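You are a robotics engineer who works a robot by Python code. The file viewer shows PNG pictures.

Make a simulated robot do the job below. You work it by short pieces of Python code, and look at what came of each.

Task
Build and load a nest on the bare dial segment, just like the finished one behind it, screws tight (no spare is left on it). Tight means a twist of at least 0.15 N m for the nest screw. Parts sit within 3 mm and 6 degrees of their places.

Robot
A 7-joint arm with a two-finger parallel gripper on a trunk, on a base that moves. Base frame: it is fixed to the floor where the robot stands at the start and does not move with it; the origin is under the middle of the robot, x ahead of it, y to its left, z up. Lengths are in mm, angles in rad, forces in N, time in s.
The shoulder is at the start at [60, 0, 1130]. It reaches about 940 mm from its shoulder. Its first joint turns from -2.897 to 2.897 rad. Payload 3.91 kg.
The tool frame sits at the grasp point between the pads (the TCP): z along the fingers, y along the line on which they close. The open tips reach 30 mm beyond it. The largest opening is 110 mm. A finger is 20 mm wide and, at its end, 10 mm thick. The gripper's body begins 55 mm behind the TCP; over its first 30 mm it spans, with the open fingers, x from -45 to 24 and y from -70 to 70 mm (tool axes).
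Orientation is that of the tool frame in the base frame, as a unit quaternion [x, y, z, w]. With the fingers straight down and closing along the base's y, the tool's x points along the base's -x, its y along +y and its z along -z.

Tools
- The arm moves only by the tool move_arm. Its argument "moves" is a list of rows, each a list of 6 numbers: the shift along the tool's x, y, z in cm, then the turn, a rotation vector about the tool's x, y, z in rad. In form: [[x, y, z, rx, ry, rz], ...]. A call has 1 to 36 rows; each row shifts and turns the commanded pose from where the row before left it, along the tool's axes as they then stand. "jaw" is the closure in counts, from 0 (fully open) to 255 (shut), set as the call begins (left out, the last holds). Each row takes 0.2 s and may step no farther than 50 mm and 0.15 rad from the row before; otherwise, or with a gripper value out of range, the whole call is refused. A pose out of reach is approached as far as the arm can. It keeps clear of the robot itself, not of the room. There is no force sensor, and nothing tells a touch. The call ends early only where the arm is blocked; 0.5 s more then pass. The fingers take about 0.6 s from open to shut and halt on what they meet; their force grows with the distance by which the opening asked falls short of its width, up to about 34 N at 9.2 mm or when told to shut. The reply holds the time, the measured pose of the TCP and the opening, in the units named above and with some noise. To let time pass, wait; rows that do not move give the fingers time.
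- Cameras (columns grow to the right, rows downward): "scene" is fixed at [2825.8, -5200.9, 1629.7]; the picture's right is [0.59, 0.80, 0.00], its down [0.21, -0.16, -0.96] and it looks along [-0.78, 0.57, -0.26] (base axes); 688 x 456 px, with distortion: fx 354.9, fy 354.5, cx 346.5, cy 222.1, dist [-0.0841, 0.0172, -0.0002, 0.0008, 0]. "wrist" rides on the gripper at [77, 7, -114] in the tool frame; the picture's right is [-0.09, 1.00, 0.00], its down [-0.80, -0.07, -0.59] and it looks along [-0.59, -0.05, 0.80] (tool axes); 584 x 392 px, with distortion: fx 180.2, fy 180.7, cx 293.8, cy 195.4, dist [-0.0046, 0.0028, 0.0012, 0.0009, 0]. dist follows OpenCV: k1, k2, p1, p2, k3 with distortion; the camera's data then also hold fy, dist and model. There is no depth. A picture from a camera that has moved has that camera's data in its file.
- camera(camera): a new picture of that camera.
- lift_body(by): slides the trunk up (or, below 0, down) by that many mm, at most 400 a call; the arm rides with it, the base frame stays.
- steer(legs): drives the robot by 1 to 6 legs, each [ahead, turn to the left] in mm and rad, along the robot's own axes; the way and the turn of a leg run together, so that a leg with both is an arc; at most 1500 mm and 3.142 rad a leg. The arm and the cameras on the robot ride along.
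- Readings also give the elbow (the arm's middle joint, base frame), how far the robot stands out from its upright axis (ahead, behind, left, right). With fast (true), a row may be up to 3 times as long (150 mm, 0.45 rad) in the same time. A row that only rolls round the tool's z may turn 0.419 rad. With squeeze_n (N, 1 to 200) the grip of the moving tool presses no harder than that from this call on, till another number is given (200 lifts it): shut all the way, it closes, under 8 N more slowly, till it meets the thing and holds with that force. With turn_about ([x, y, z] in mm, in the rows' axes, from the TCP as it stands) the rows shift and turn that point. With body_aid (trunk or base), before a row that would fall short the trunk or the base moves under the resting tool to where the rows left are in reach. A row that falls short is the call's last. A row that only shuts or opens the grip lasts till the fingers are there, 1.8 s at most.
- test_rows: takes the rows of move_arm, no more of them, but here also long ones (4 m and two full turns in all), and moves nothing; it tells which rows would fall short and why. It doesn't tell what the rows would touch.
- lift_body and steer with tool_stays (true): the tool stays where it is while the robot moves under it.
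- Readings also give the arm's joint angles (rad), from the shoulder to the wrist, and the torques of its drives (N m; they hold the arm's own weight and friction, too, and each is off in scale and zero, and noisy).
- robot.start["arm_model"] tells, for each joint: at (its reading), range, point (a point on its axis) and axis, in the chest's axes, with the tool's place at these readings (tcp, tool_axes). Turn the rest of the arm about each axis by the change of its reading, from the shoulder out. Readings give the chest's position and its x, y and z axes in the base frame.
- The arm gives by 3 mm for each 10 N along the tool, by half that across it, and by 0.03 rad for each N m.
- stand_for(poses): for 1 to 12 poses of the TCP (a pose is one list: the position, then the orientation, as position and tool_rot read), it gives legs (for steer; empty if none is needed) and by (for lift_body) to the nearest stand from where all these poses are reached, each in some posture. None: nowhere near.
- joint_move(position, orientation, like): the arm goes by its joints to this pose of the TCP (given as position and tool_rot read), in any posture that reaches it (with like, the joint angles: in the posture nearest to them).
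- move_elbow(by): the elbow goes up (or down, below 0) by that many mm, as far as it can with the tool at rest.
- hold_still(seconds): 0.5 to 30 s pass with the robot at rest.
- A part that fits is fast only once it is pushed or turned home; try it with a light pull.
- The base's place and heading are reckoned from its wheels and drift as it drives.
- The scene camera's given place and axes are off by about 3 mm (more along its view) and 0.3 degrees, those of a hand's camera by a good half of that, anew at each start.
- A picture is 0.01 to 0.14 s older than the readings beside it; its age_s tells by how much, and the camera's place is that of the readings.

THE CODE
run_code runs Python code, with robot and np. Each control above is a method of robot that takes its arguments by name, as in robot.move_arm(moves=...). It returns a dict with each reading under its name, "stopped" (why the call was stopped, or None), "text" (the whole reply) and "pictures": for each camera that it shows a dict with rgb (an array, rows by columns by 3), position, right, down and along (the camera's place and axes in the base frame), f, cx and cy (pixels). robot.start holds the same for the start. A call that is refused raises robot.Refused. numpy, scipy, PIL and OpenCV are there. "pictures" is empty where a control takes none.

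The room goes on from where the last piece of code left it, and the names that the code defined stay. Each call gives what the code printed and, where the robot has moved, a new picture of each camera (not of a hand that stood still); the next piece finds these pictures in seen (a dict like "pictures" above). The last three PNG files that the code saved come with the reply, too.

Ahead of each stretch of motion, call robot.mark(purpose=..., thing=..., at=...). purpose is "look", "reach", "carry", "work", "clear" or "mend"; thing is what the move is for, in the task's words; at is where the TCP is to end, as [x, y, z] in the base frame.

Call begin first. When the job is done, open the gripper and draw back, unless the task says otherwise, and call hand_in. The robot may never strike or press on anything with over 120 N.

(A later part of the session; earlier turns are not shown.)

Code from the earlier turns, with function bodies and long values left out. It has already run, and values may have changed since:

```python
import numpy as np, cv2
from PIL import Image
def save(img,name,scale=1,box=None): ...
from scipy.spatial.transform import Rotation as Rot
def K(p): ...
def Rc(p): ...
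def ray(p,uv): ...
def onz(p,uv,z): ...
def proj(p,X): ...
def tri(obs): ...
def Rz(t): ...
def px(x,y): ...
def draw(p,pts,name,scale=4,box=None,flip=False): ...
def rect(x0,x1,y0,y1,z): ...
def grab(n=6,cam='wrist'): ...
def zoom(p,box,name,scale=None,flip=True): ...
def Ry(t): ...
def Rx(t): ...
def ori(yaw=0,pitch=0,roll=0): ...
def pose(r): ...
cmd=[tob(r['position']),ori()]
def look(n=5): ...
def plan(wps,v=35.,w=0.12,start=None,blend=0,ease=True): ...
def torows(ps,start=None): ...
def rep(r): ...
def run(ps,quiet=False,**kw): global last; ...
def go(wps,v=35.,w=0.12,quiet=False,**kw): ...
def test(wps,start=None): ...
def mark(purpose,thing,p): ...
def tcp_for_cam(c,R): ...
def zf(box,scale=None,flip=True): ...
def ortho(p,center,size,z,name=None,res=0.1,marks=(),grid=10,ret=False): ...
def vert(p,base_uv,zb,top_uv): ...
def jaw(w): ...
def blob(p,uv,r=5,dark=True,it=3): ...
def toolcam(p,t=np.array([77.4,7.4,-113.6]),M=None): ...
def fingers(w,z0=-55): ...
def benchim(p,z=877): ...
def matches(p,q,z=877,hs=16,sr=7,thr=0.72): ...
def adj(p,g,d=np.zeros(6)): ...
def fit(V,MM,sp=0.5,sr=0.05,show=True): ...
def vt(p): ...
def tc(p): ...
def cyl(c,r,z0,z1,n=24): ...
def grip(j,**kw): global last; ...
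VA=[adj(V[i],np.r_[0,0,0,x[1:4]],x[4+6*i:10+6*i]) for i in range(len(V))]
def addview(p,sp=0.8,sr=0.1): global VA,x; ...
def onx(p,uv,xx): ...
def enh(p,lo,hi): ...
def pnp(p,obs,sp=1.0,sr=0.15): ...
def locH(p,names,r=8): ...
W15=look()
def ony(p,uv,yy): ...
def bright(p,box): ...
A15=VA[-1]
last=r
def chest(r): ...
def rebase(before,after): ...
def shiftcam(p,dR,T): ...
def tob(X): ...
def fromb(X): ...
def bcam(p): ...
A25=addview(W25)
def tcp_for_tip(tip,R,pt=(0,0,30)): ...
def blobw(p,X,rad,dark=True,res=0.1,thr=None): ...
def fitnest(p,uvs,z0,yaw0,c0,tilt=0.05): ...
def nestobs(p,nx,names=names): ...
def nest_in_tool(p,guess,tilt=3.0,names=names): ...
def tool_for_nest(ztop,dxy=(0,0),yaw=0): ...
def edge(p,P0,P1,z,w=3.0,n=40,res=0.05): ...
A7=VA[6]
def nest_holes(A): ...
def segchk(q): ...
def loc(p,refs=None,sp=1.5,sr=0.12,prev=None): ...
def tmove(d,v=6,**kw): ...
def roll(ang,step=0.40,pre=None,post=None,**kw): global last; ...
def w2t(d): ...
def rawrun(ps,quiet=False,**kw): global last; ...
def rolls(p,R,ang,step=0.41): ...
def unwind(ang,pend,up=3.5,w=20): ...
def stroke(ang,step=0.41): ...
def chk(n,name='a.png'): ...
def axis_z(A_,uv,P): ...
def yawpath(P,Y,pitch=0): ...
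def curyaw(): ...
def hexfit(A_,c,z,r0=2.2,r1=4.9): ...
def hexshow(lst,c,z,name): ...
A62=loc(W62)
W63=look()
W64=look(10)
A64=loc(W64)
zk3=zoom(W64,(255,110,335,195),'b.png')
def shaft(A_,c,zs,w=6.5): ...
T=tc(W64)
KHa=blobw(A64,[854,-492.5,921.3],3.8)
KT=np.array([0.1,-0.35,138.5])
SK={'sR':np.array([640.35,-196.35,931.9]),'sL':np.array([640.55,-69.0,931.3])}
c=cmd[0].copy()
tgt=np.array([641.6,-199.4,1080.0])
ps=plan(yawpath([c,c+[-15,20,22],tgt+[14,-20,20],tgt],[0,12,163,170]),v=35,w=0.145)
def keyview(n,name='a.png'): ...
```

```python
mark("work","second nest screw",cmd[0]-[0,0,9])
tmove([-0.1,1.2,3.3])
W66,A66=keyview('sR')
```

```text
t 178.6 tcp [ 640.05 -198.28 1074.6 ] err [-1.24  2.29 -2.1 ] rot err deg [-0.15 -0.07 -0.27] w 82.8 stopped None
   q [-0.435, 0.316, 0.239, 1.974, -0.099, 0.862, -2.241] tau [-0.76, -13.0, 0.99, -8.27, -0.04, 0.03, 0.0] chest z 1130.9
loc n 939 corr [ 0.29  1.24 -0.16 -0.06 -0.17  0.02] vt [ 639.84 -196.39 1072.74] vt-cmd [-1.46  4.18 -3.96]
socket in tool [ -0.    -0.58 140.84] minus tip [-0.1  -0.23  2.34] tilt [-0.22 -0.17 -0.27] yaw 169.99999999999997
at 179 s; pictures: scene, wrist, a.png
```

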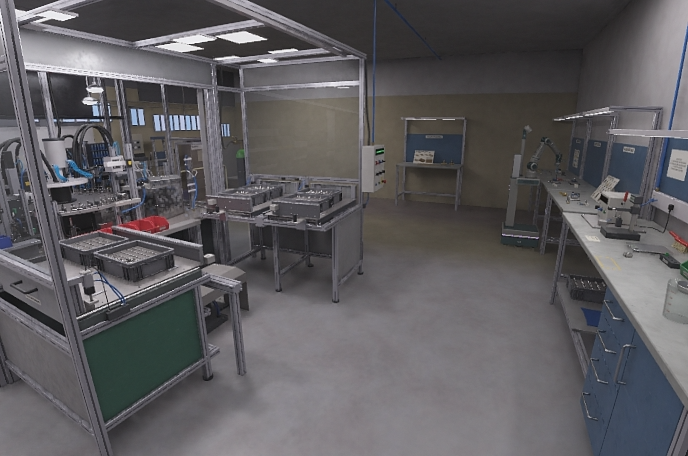

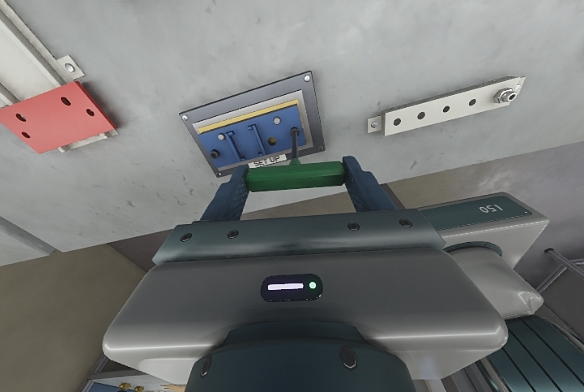

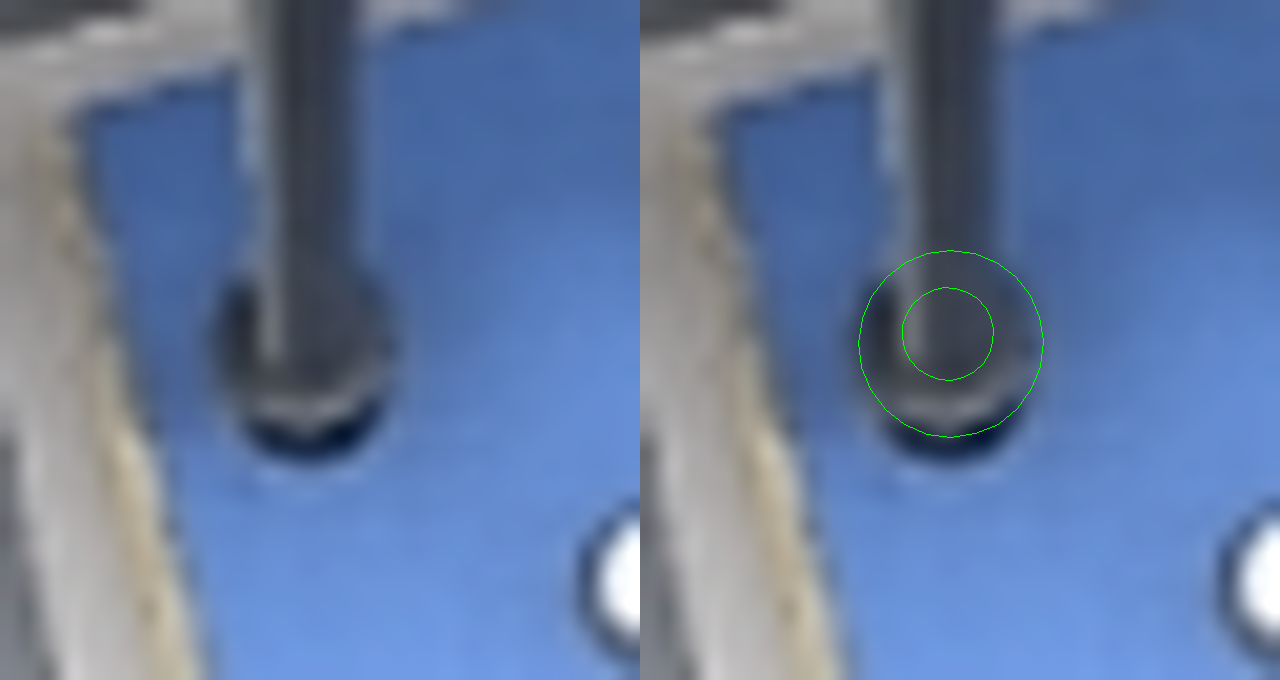

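```python
tmove([0,0,5.3],v=3)
W67,A67=keyview('sR')
```

```text
t 179.4 tcp [ 640.26 -200.05 1070.7 ] err [-1.04  0.52 -0.7 ] rot err deg [ 0.    0.   -0.27] w 82.8 stopped None
   q [-0.433, 0.323, 0.237, 1.977, -0.103, 0.85, -2.241] tau [-1.0, -11.45, 1.08, -8.37, 0.01, 0.12, -0.04] chest z 1130.9
loc n 920 corr [ 1.34  1.75 -0.66  0.05 -0.1  -0.04] vt [ 640.67 -197.09 1068.55] vt-cmd [-0.62  3.47 -2.85]
socket in tool [ -0.91  -1.05 136.65] minus tip [-1.01 -0.7  -1.85] tilt [-0.19 -0.16 -0.27] yaw 169.99999999999997
at 179 s; pictures: scene, wrist, a.png
```

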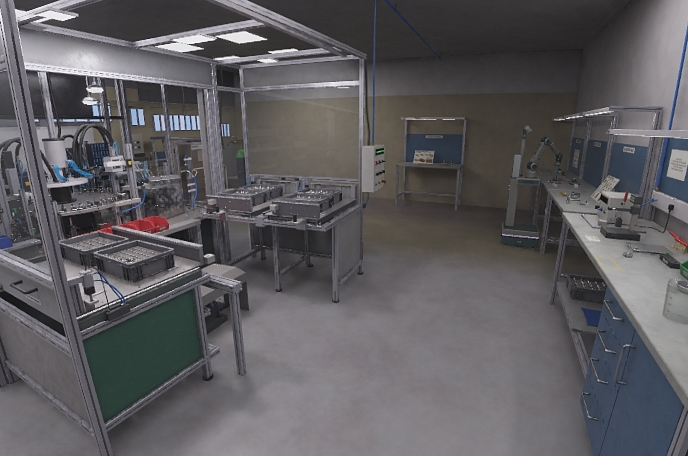

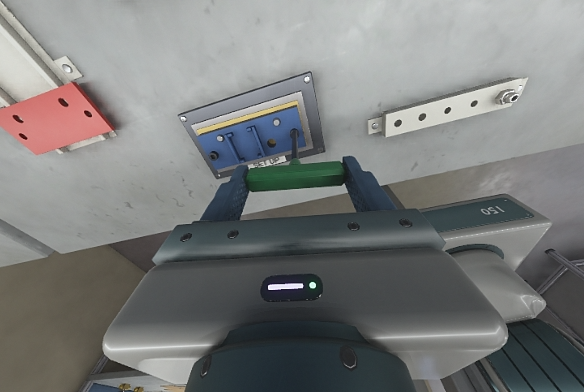

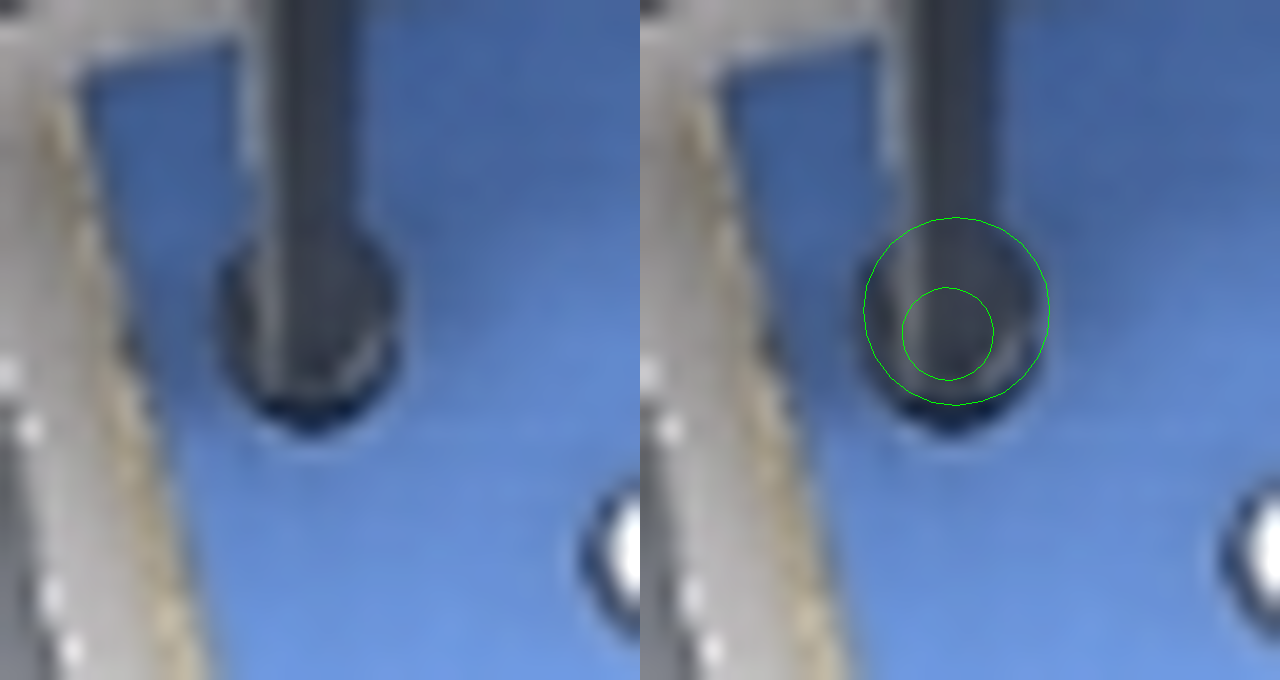

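```python
KT=np.array([0.6,-0.5,136.7])
c=cmd[0].copy();R_=cmd[1].copy()
run([(c+R_@np.array([-1.2,-0.4,-1.4]),R_),(c+R_@np.array([-1.2,-0.4,0]),R_),(c+R_@np.array([-1.2,-0.4,1.2]),R_)])
W68,A68=keyview('sR')
```

```text
t 180.2 tcp [ 639.11 -199.23 1072.1 ] err [-1.07  0.73  1.9 ] rot err deg [ 0.2  -0.44 -0.27] w 82.8 stopped None
   q [-0.433, 0.319, 0.237, 1.984, -0.105, 0.845, -2.238] tau [-1.72, -10.98, 1.29, -5.62, 0.09, 0.11, -0.05] chest z 1130.9
loc n 914 corr [ 1.48  1.21  0.03 -0.16 -0.08  0.11] vt [ 639.48 -197.42 1068.55] vt-cmd [-0.7   2.54 -1.65]
socket in tool [ -0.35  -1.33 136.65] minus tip [-0.95 -0.83 -0.05] tilt [-0.13 -0.41 -0.29] yaw 169.99999999999997
at 180 s; pictures: scene, wrist, a.png
```

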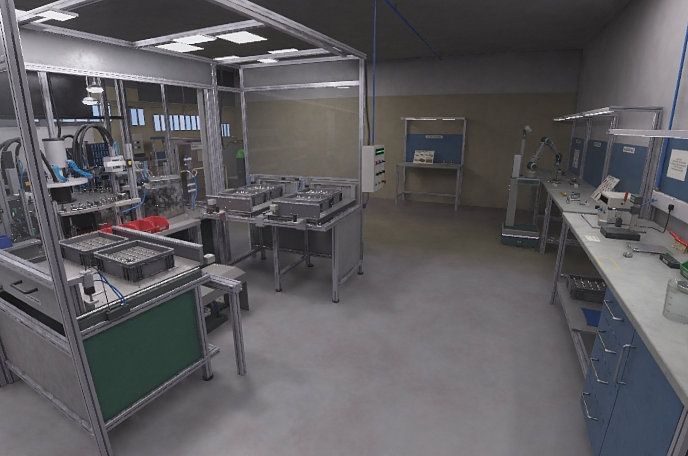

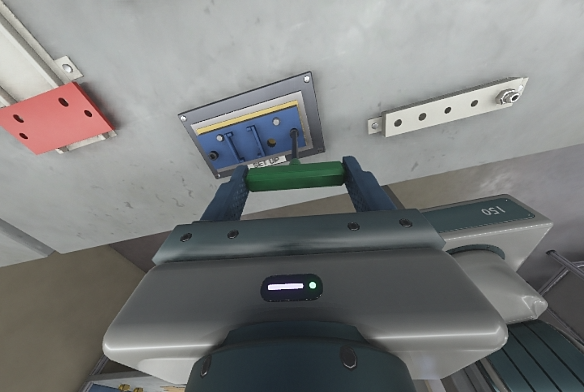

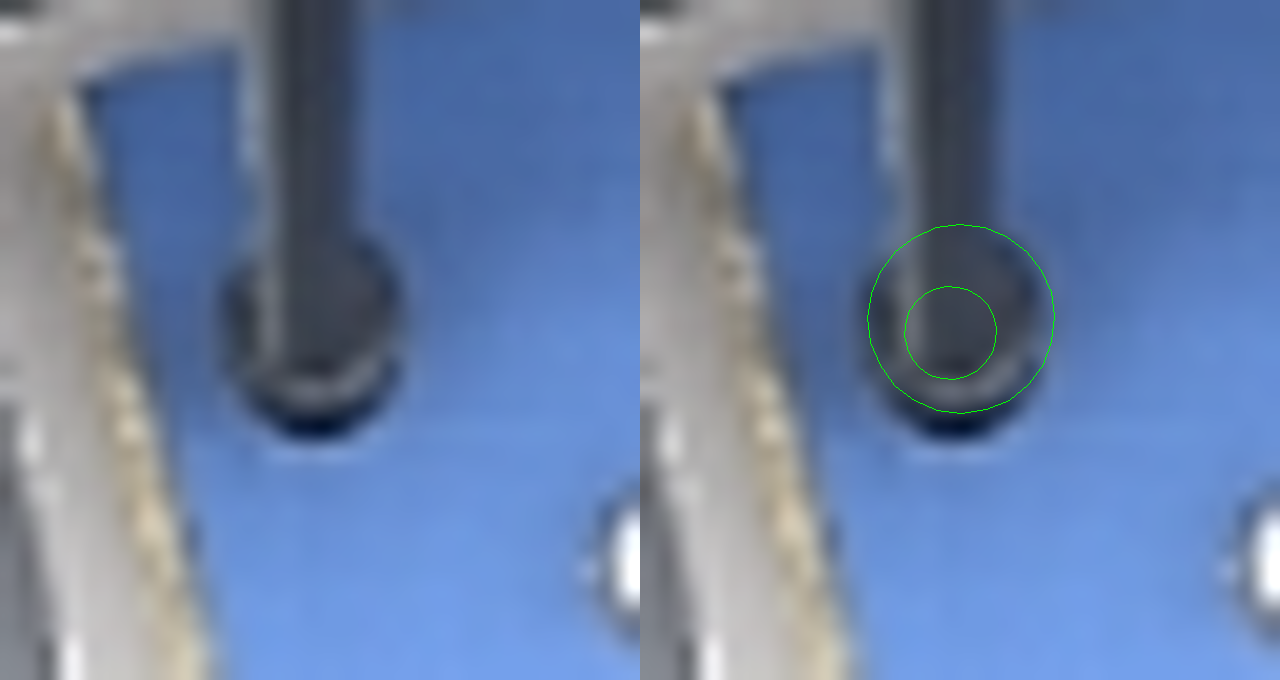

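```python
roll(1.1,step=0.14,pre=[0,-0.8,0.3])
W69,A69=keyview('sR')
```

```text
t 182.5 tcp [ 638.18 -198.07 1070.9 ] err [-2.14  1.1   1.  ] rot err deg [-0.09 -0.07 -0.03] w 82.8 stopped None
   q [-0.592, 0.314, 0.054, 1.981, -0.024, 0.845, -1.211] tau [-0.74, -11.22, 1.35, -6.5, 0.22, -0.11, -0.03] chest z 1130.9
loc n 746 corr [-0.81 -0.53 -0.54 -0.15 -0.08  0.12] vt [ 638.94 -196.28 1068.68] vt-cmd [-1.38  2.89 -1.22]
socket in tool [ -0.02  -1.31 136.78] minus tip [-0.62 -0.81  0.08] tilt [-0.2  -0.07  0.03] yaw 106.97464253560942
at 182 s; pictures: scene, wrist, a.png
```

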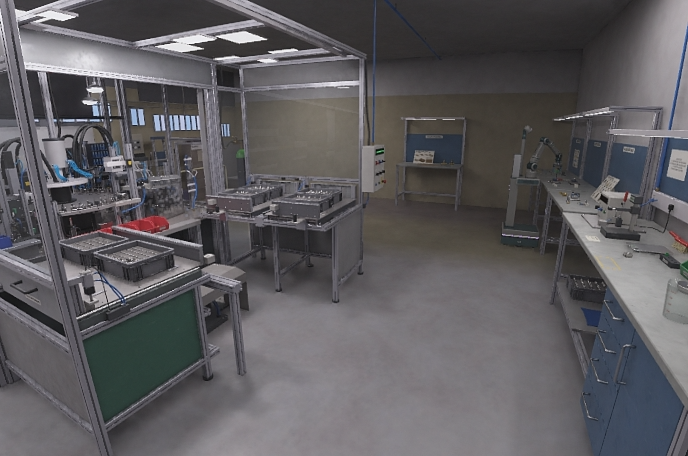

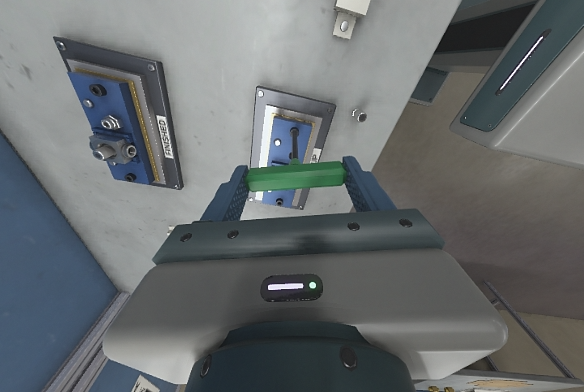

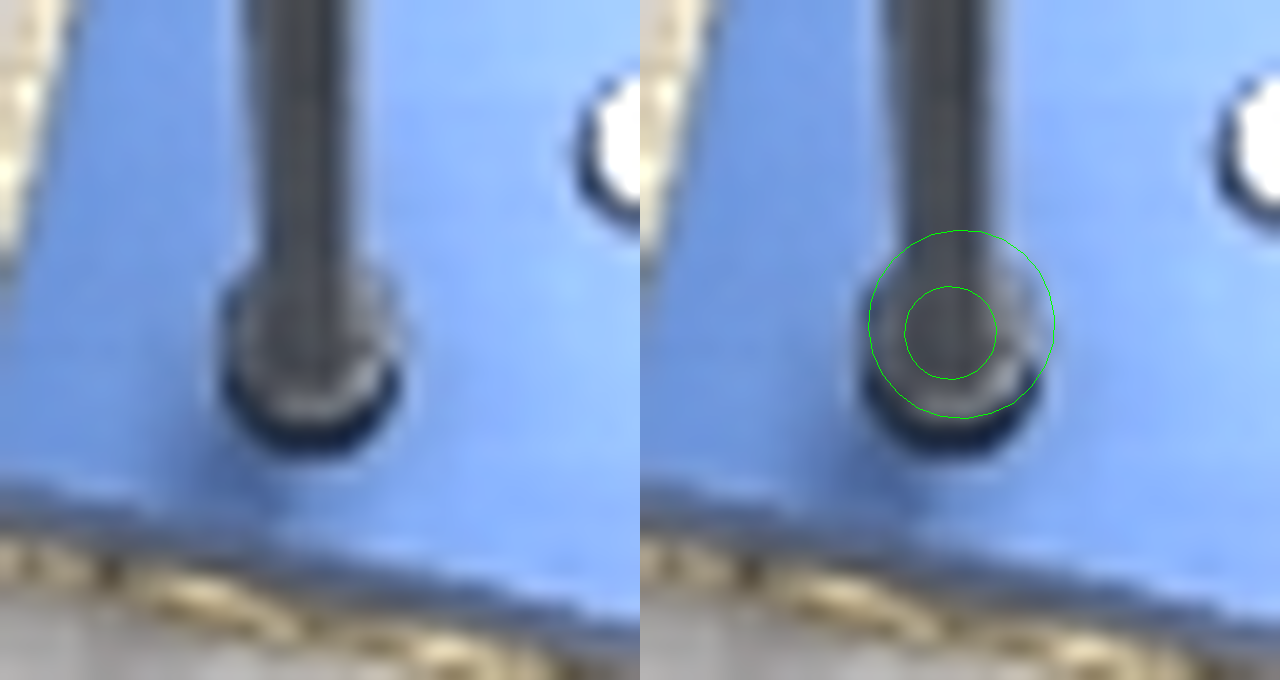

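```python
roll(1.2,step=0.15)
W70,A70=keyview('sR')
```

```text
t 184.8 tcp [ 640.36 -197.77 1068.7 ] err [ 0.04  1.41 -1.2 ] rot err deg [ 0.01 -0.23 -0.05] w 82.8 stopped None
   q [-0.796, 0.323, -0.187, 1.983, 0.075, 0.838, -0.103] tau [-1.22, -12.97, 0.42, -8.21, 0.14, 0.48, -0.06] chest z 1130.6
loc n 1073 corr [ 0.27 -1.14  0.48 -0.05  0.13  0.05] vt [ 640.67 -195.27 1066.02] vt-cmd [ 0.35  3.9  -3.88]
socket in tool [  1.3   -0.33 134.12] minus tip [ 0.7   0.17 -2.58] tilt [-0.01 -0.21 -0.06] yaw 38.21970711991065
at 185 s; pictures: scene, wrist, a.png
```

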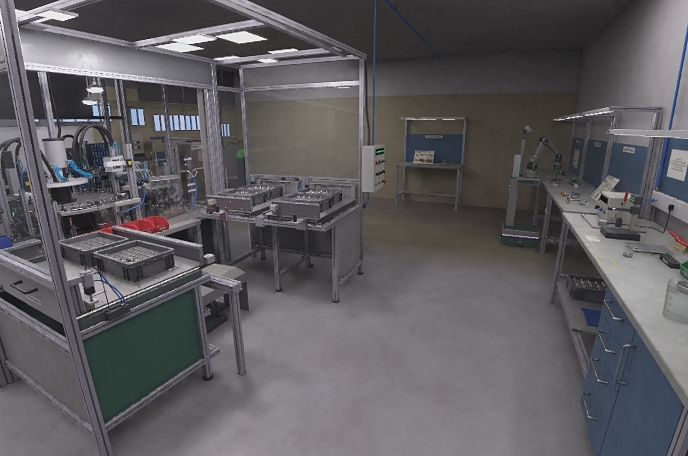

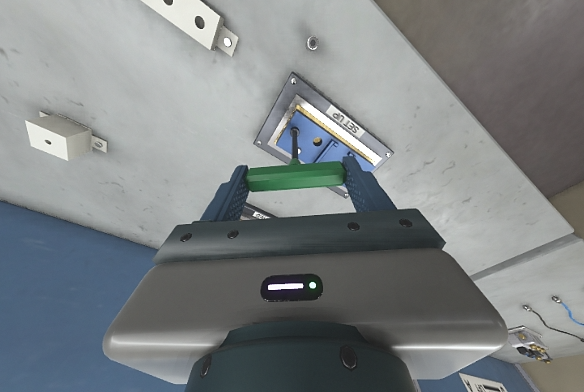

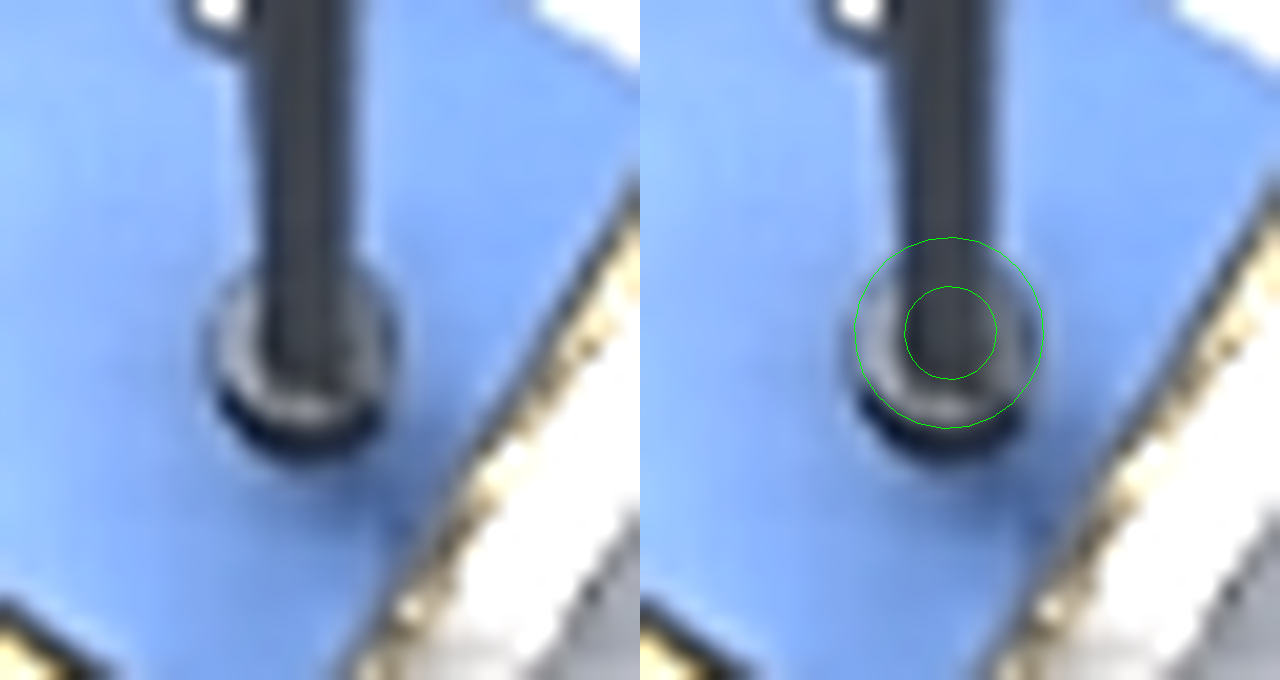

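```python
def tau7(): return last['joint torques'][6]
def tighten(maxang,step,stop=0.17):
    tot=0
    while tot<maxang:
        rawrun(rolls(cmd[0].copy(),cmd[1].copy(),step),quiet=True);tot+=step
        p,R=pose(last);e=np.degrees(Rot.from_matrix(R@cmd[1].T).as_rotvec())
        print(round(tot,2),'tau7',tau7(),'z',round(p[2],1),'yaw err',e[2].round(2),'w',last['width'],'t',last['time'])
        if abs(tau7())>stop or last['stopped']: break
    return tot
roll(0.45,step=0.15,pre=[0,0,2.8])
if abs(tau7())<0.15: tighten(2.9,0.12)
W71,A71=keyview('sR')
```

```text
t 186.0 tcp [ 639.45 -197.91 1065.5 ] err [-0.87  1.26 -1.6 ] rot err deg [-0.4  -0.28 -0.11] w 82.8 stopped None
   q [-0.864, 0.333, -0.265, 1.981, 0.106, 0.84, 0.319] tau [-1.15, -11.6, -0.04, -6.87, 0.39, 0.39, 0.1] chest z 1130.6
0.12 tau7 0.06 z 1067.1 yaw err 0.31 w 82.8 t 186.6
0.24 tau7 0.05 z 1067.1 yaw err 0.44 w 82.8 t 187.3
0.36 tau7 0.11 z 1067.1 yaw err 0.15 w 82.8 t 187.8
0.48 tau7 0.1 z 1066.0 yaw err 0.15 w 82.8 t 188.4
0.6 tau7 0.15 z 1066.6 yaw err 0.23 w 82.8 t 189.0
0.72 tau7 0.22 z 1066.6 yaw err 0.32 w 82.8 t 189.8
loc n 802 corr [-1.01  1.13 -0.94 -0.09 -0.11  0.08] vt [ 640.34 -196.53 1063.44] vt-cmd [ 0.03  2.64 -3.66]
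socket in tool [  1.38   0.12 131.54] minus tip [ 0.78  0.62 -5.16] tilt [-0.25 -0.51  0.28] yaw -28.816354910395674
at 190 s; pictures: scene, wrist, a.png
```

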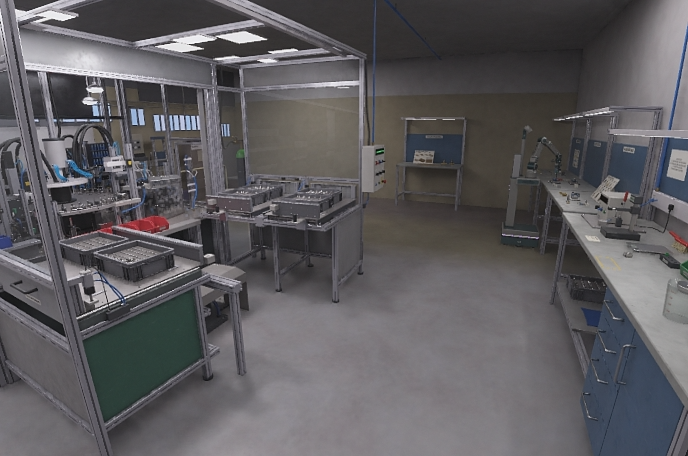

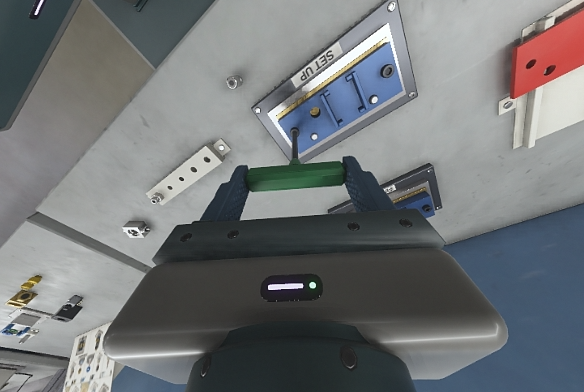

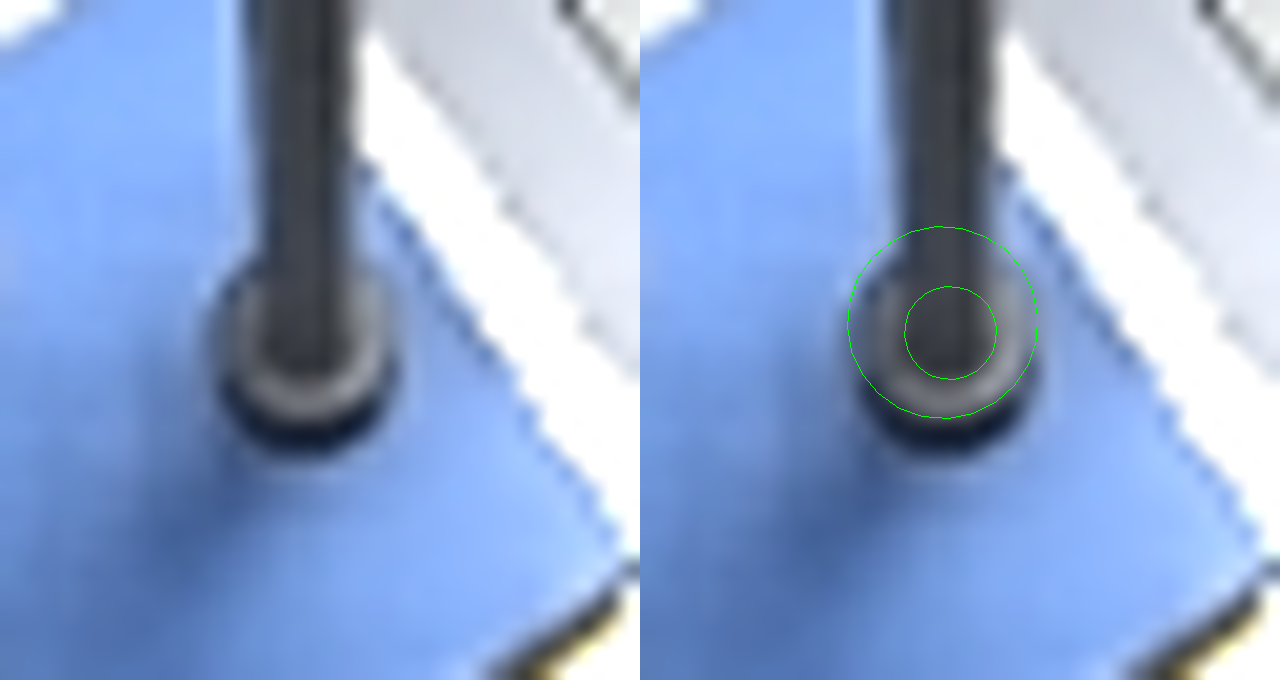

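```python
tighten(0.55,0.14,stop=0.36)
ts=[tau7()]+[robot.hold_still(seconds=0.5)['joint torques'][6] for i in range(2)];print(ts)
W72,A72=keyview('sR')
zoom(W72,(235,140,355,200),'b.png')
```

```text
0.14 tau7 0.2 z 1066.6 yaw err 0.32 w 82.8 t 190.3
0.28 tau7 0.21 z 1066.6 yaw err 0.53 w 82.8 t 190.9
0.42 tau7 0.2 z 1066.6 yaw err 0.43 w 82.8 t 191.5
0.56 tau7 0.25 z 1066.6 yaw err 0.61 w 82.8 t 192.0
[0.25, 0.27, 0.2]
loc n 283 corr [-0.28  1.26  0.73  0.03 -0.15 -0.01] vt [ 640.04 -197.16 1063.38] vt-cmd [-0.28  2.02 -3.72]
socket in tool [  1.33   0.27 131.48] minus tip [ 0.73  0.77 -5.22] tilt [-0.21 -0.32  0.45] yaw -60.901991437721776
at 193 s; pictures: scene, wrist, a.png, b.png
```

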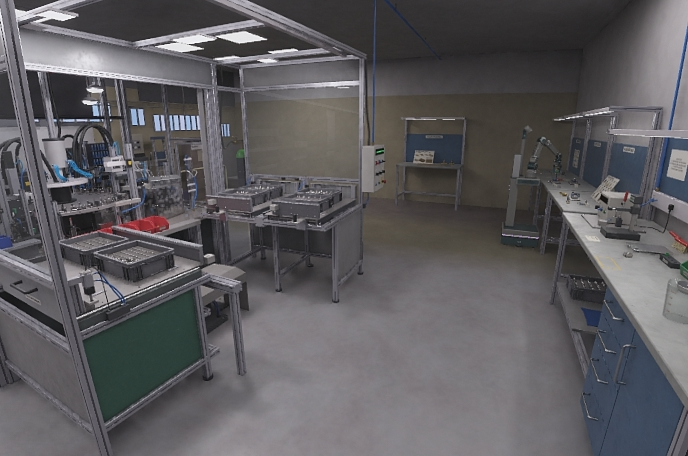

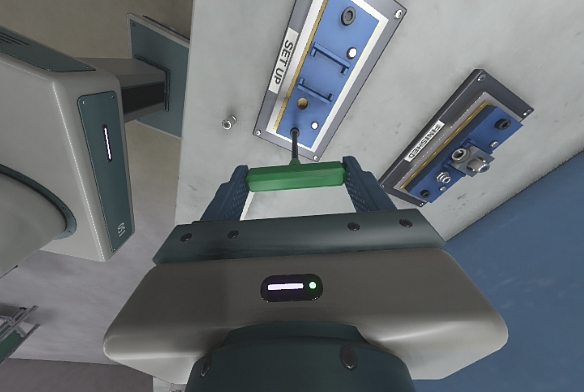

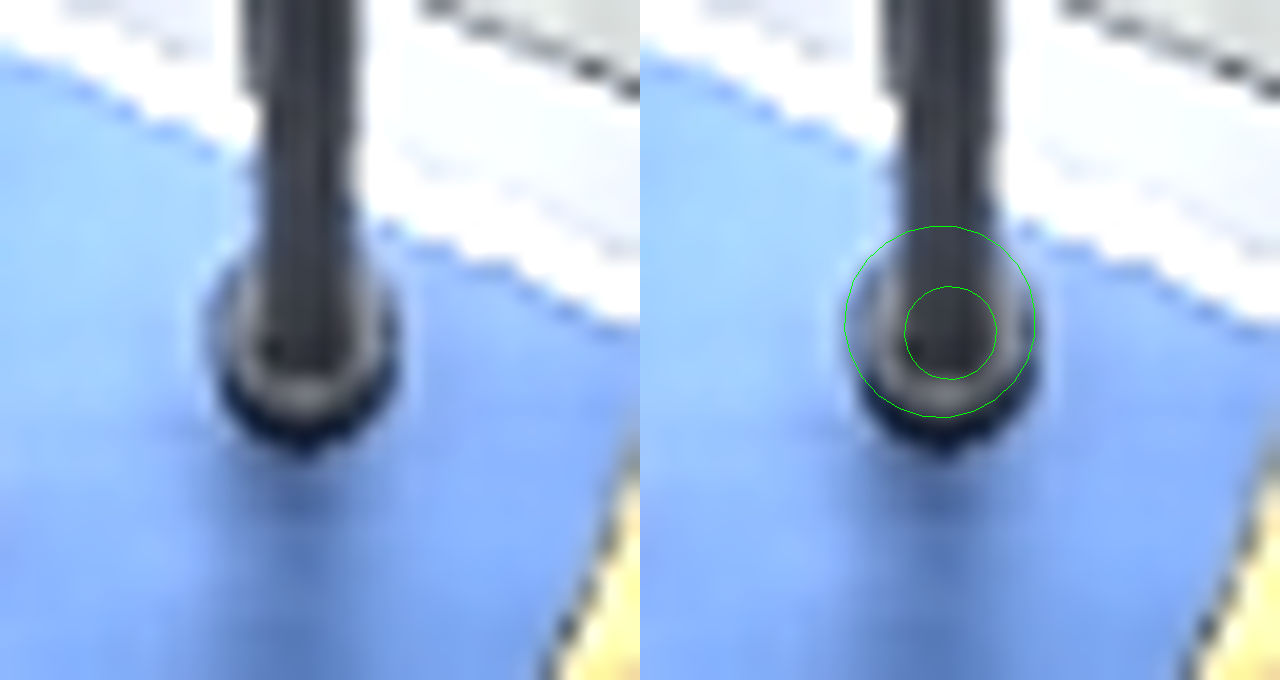

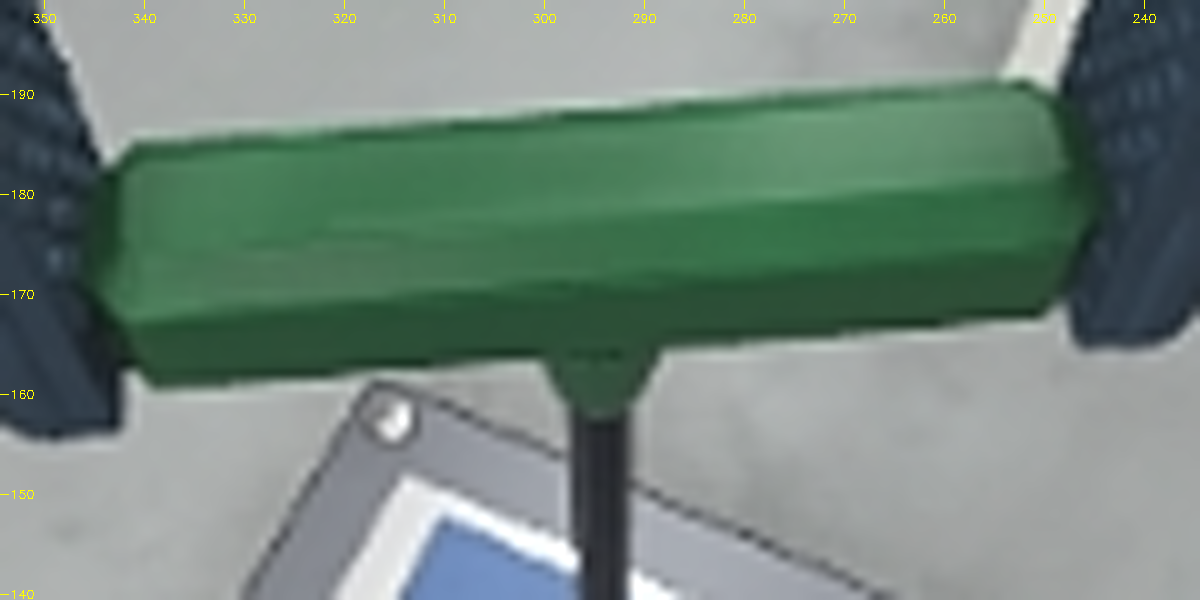

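```python
tighten(0.2,0.22)
c=cmd[0].copy();R_=cmd[1]@Rz(-0.04)
mark("carry","hex key",[641.6,-72.5,1072])
y0=curyaw()+2.3
tgt=np.array([641.6,-72.4,1076.0])
st=(c+[0,0,12],R_)
ps=[(c,R_),(c+[0,0,5],R_),st]+plan(yawpath([st[0],c+[0,12,22],tgt+[0,-10,12],tgt],[y0,y0+8,14,20]),v=25,w=0.145,start=st);print(len(ps))
run(ps)
W73,A73=keyview('sL')
zoom(enh(W73,10,170),(280,120,308,165),'b.png',22)
zoom(enh(W64,10,170),(280,120,308,165),'c.png',22)
```

```text
0.22 tau7 0.32 z 1066.6 yaw err 0.56 w 82.8 t 193.5
15
t 197.0 tcp [ 639.11  -70.14 1073.3 ] err [-2.49  2.26 -2.7 ] rot err deg [ 0.02  0.23 -0.03] w 82.7 stopped None
   q [-0.981, 0.513, -0.204, 1.663, 0.12, 0.979, 0.384] tau [-0.56, -15.85, -0.19, -9.24, 0.24, 0.06, -0.03] chest z 1129.7
loc n 1062 corr [-0.44 -0.73 -1.23 -0.15  0.03 -0.02] vt [ 640.77  -68.2  1070.86] vt-cmd [-0.83  4.2  -5.14]
socket in tool [  0.1   -0.62 139.56] minus tip [-0.5  -0.12  2.86] tilt [-0.07  0.14 -0.15] yaw 19.999999999999993
at 197 s; pictures: scene, wrist, a.png, b.png, c.png
```

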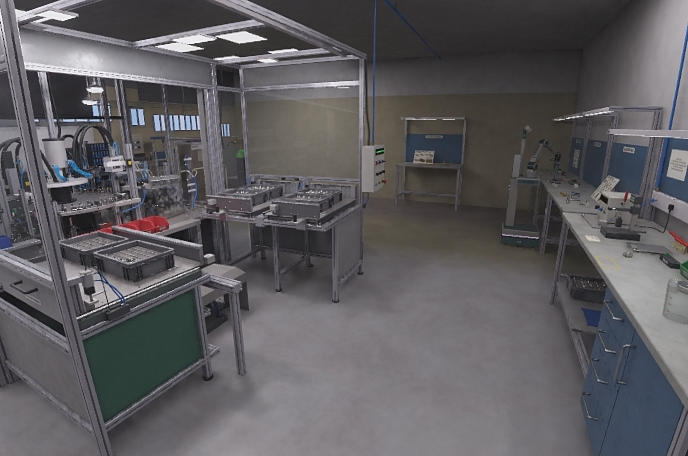

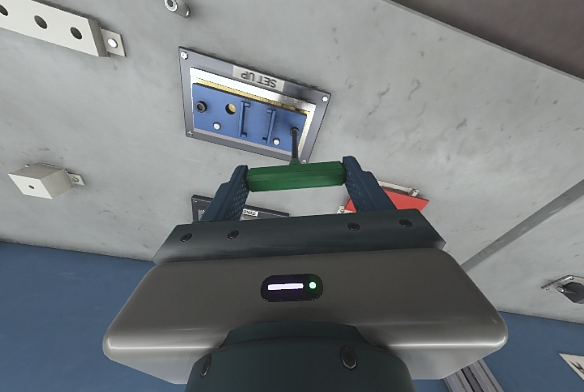

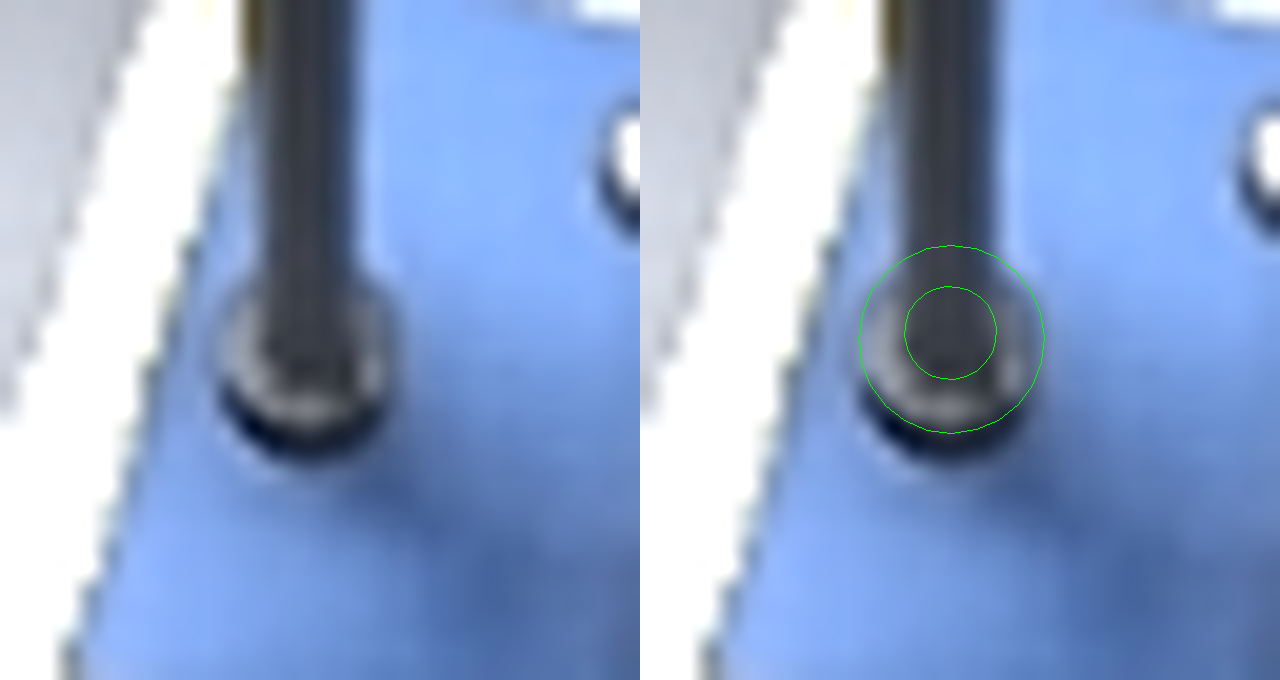

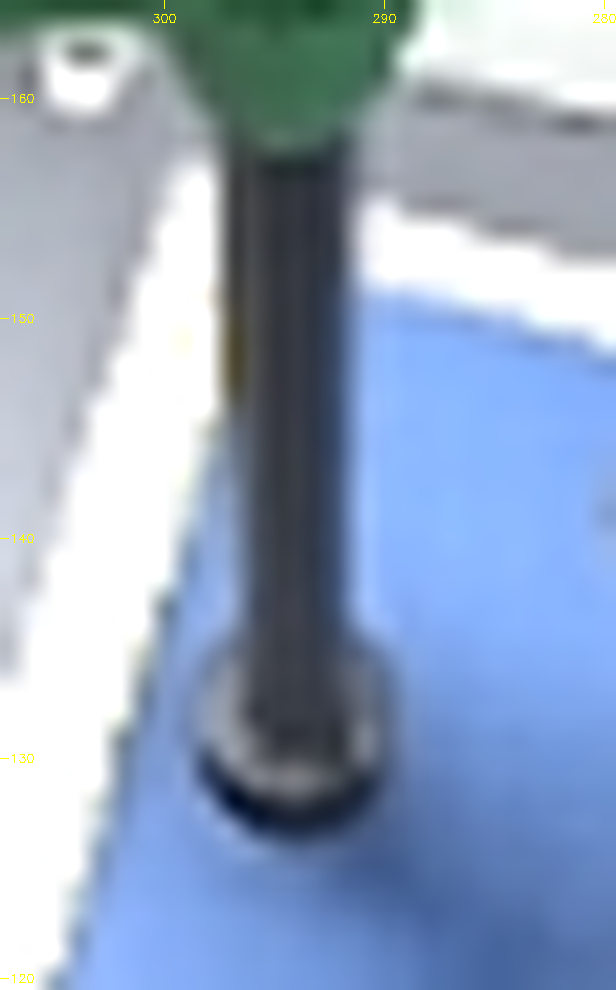

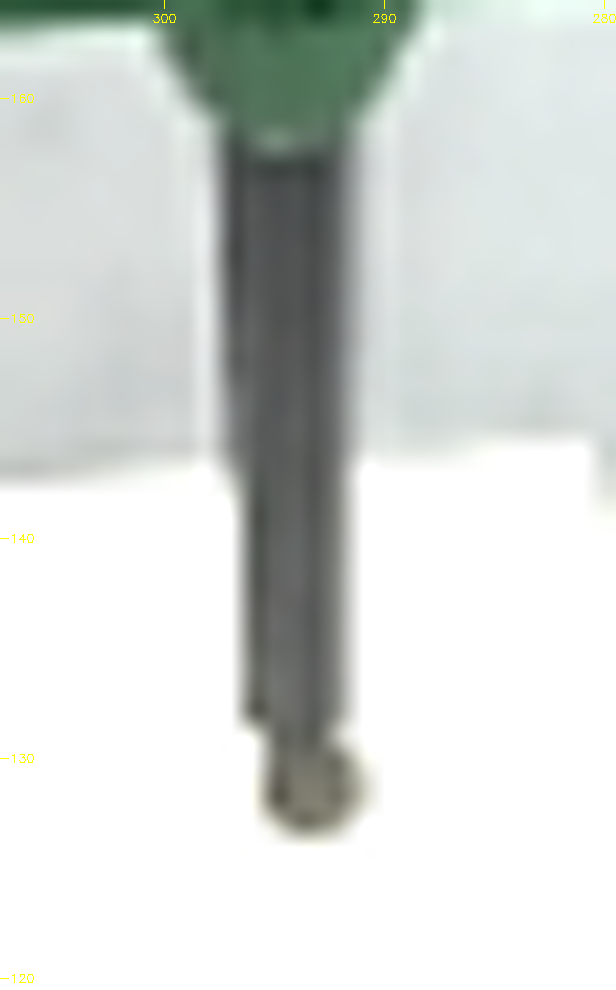

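```python
mark("work","first nest screw",cmd[0]-[0,0,8])
c=cmd[0].copy();R_=cmd[1].copy()
run([(c+R_@np.array([-0.7,0.1,2]),R_),(c+R_@np.array([-0.7,0.1,4.5]),R_),(c+R_@np.array([-0.7,0.1,6]),R_)])
W74,A74=keyview('sL')
if (vt(A74)[0][2]-931.3)>135.3:
    roll(0.45,step=0.09)
    W75,A75=keyview('sL','b.png')
```

```text
t 197.8 tcp [ 640.68  -70.63 1068.7 ] err [-1.54  1.44 -1.3 ] rot err deg [-0.01 -0.11 -0.03] w 82.7 stopped None
   q [-0.981, 0.515, -0.202, 1.674, 0.122, 0.962, 0.384] tau [-0.77, -15.23, 0.64, -7.61, 0.19, 0.53, -0.03] chest z 1129.7
loc n 1062 corr [-0.73 -0.16 -1.32 -0.12 -0.04  0.05] vt [ 641.14  -68.82 1066.82] vt-cmd [-1.08  3.25 -3.18]
socket in tool [  1.05  -0.31 135.51] minus tip [ 0.45  0.19 -1.19] tilt [ 0.2  -0.12 -0.27] yaw 19.999999999999993
t 199.2 tcp [ 640.74  -70.55 1068.7 ] err [-1.49  1.52 -1.3 ] rot err deg [ 0.07 -0.15 -0.03] w 82.8 stopped None
   q [-1.049, 0.525, -0.297, 1.672, 0.178, 0.97, 0.785] tau [-1.09, -16.44, -0.13, -8.9, 0.29, -0.01, -0.1] chest z 1129.7
loc n 1015 corr [-2.56  0.17 -0.74 -0.04  0.03  0.04] vt [ 641.08  -69.06 1066.8 ] vt-cmd [-1.14  3.   -3.2 ]
socket in tool [  0.81  -0.29 135.5 ] minus tip [ 0.21  0.21 -1.2 ] tilt [ 0.11 -0.13 -0.05] yaw -5.783100780887052
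at 199 s; pictures: scene, wrist, a.png, b.png
```

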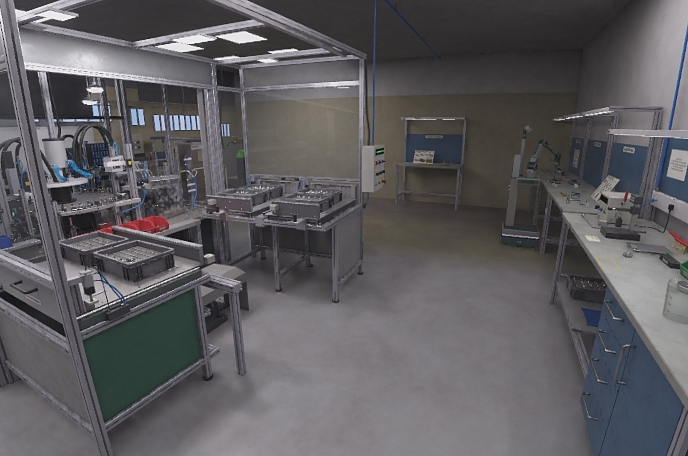

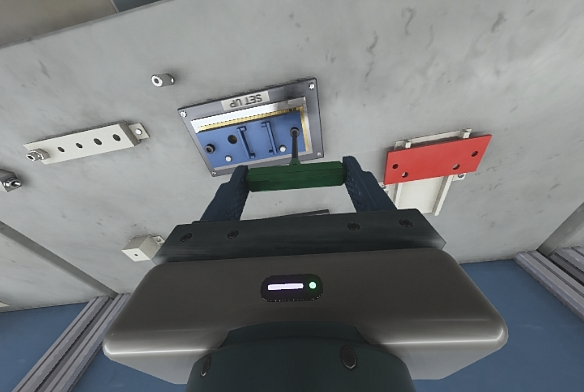

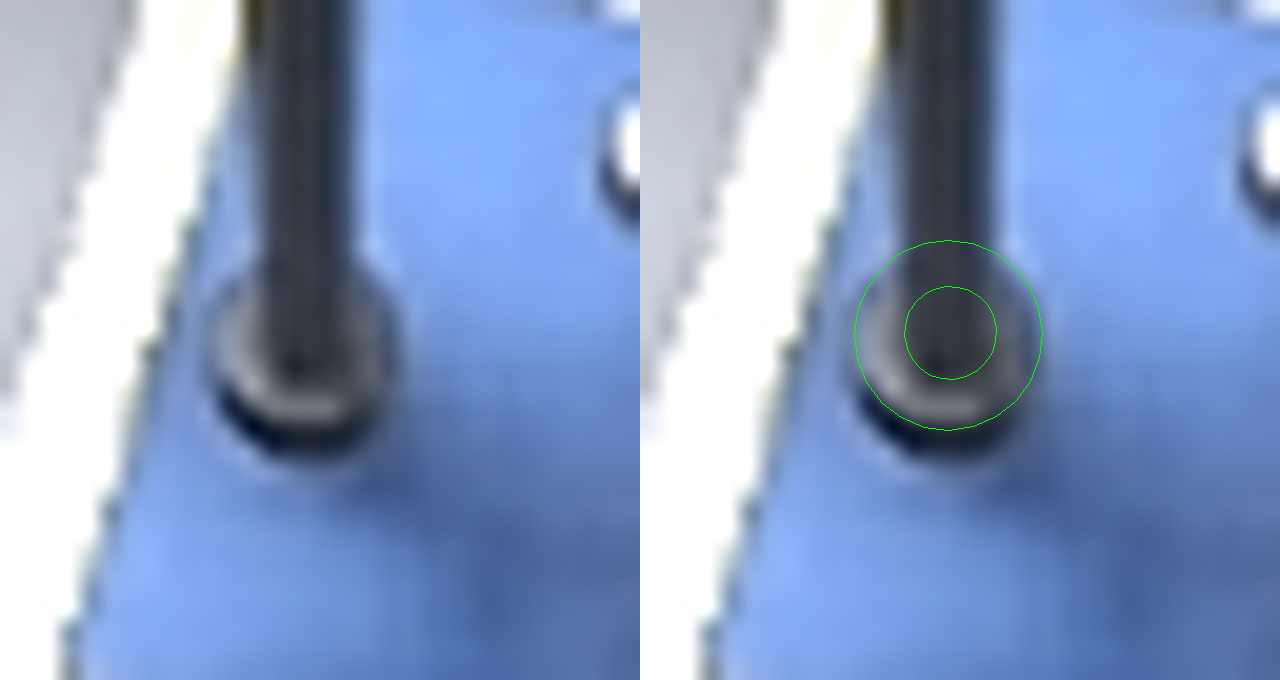

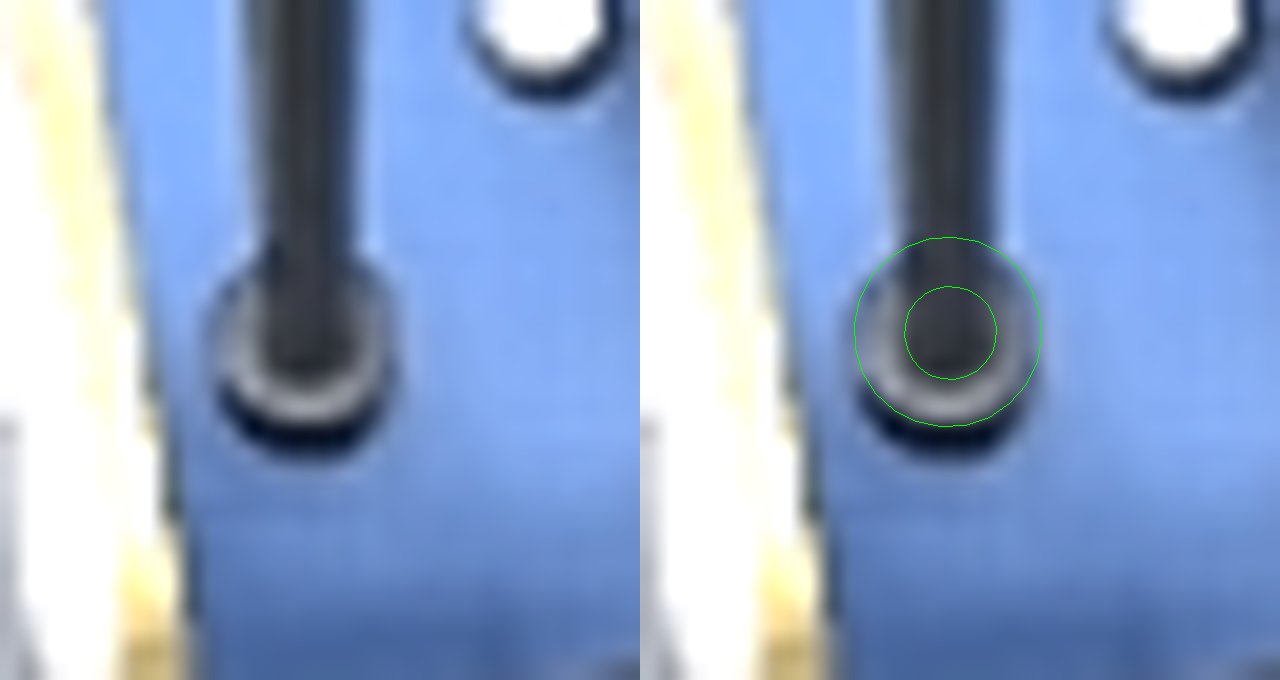

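```python
roll(0.45,step=0.09,pre=[0,0,2.0])
W76,A76=keyview('sL')
```

```text
t 200.8 tcp [ 640.23  -71.18 1067.2 ] err [-1.99  0.89 -0.8 ] rot err deg [-0.2   0.12  0.32] w 82.8 stopped None
   q [-1.115, 0.545, -0.389, 1.669, 0.237, 0.979, 1.185] tau [-1.36, -15.44, -1.26, -9.18, 0.79, -0.27, 0.27] chest z 1129.7
loc n 731 corr [-2.38  0.45 -0.69 -0.06 -0.01  0.28] vt [ 641.35  -69.03 1063.94] vt-cmd [-0.87  3.04 -4.06]
socket in tool [  1.06  -0.17 132.64] minus tip [ 0.46  0.33 -4.06] tilt [-0.16 -0.08  0.4 ] yaw -31.566201561774097
at 201 s; pictures: scene, wrist, a.png
```

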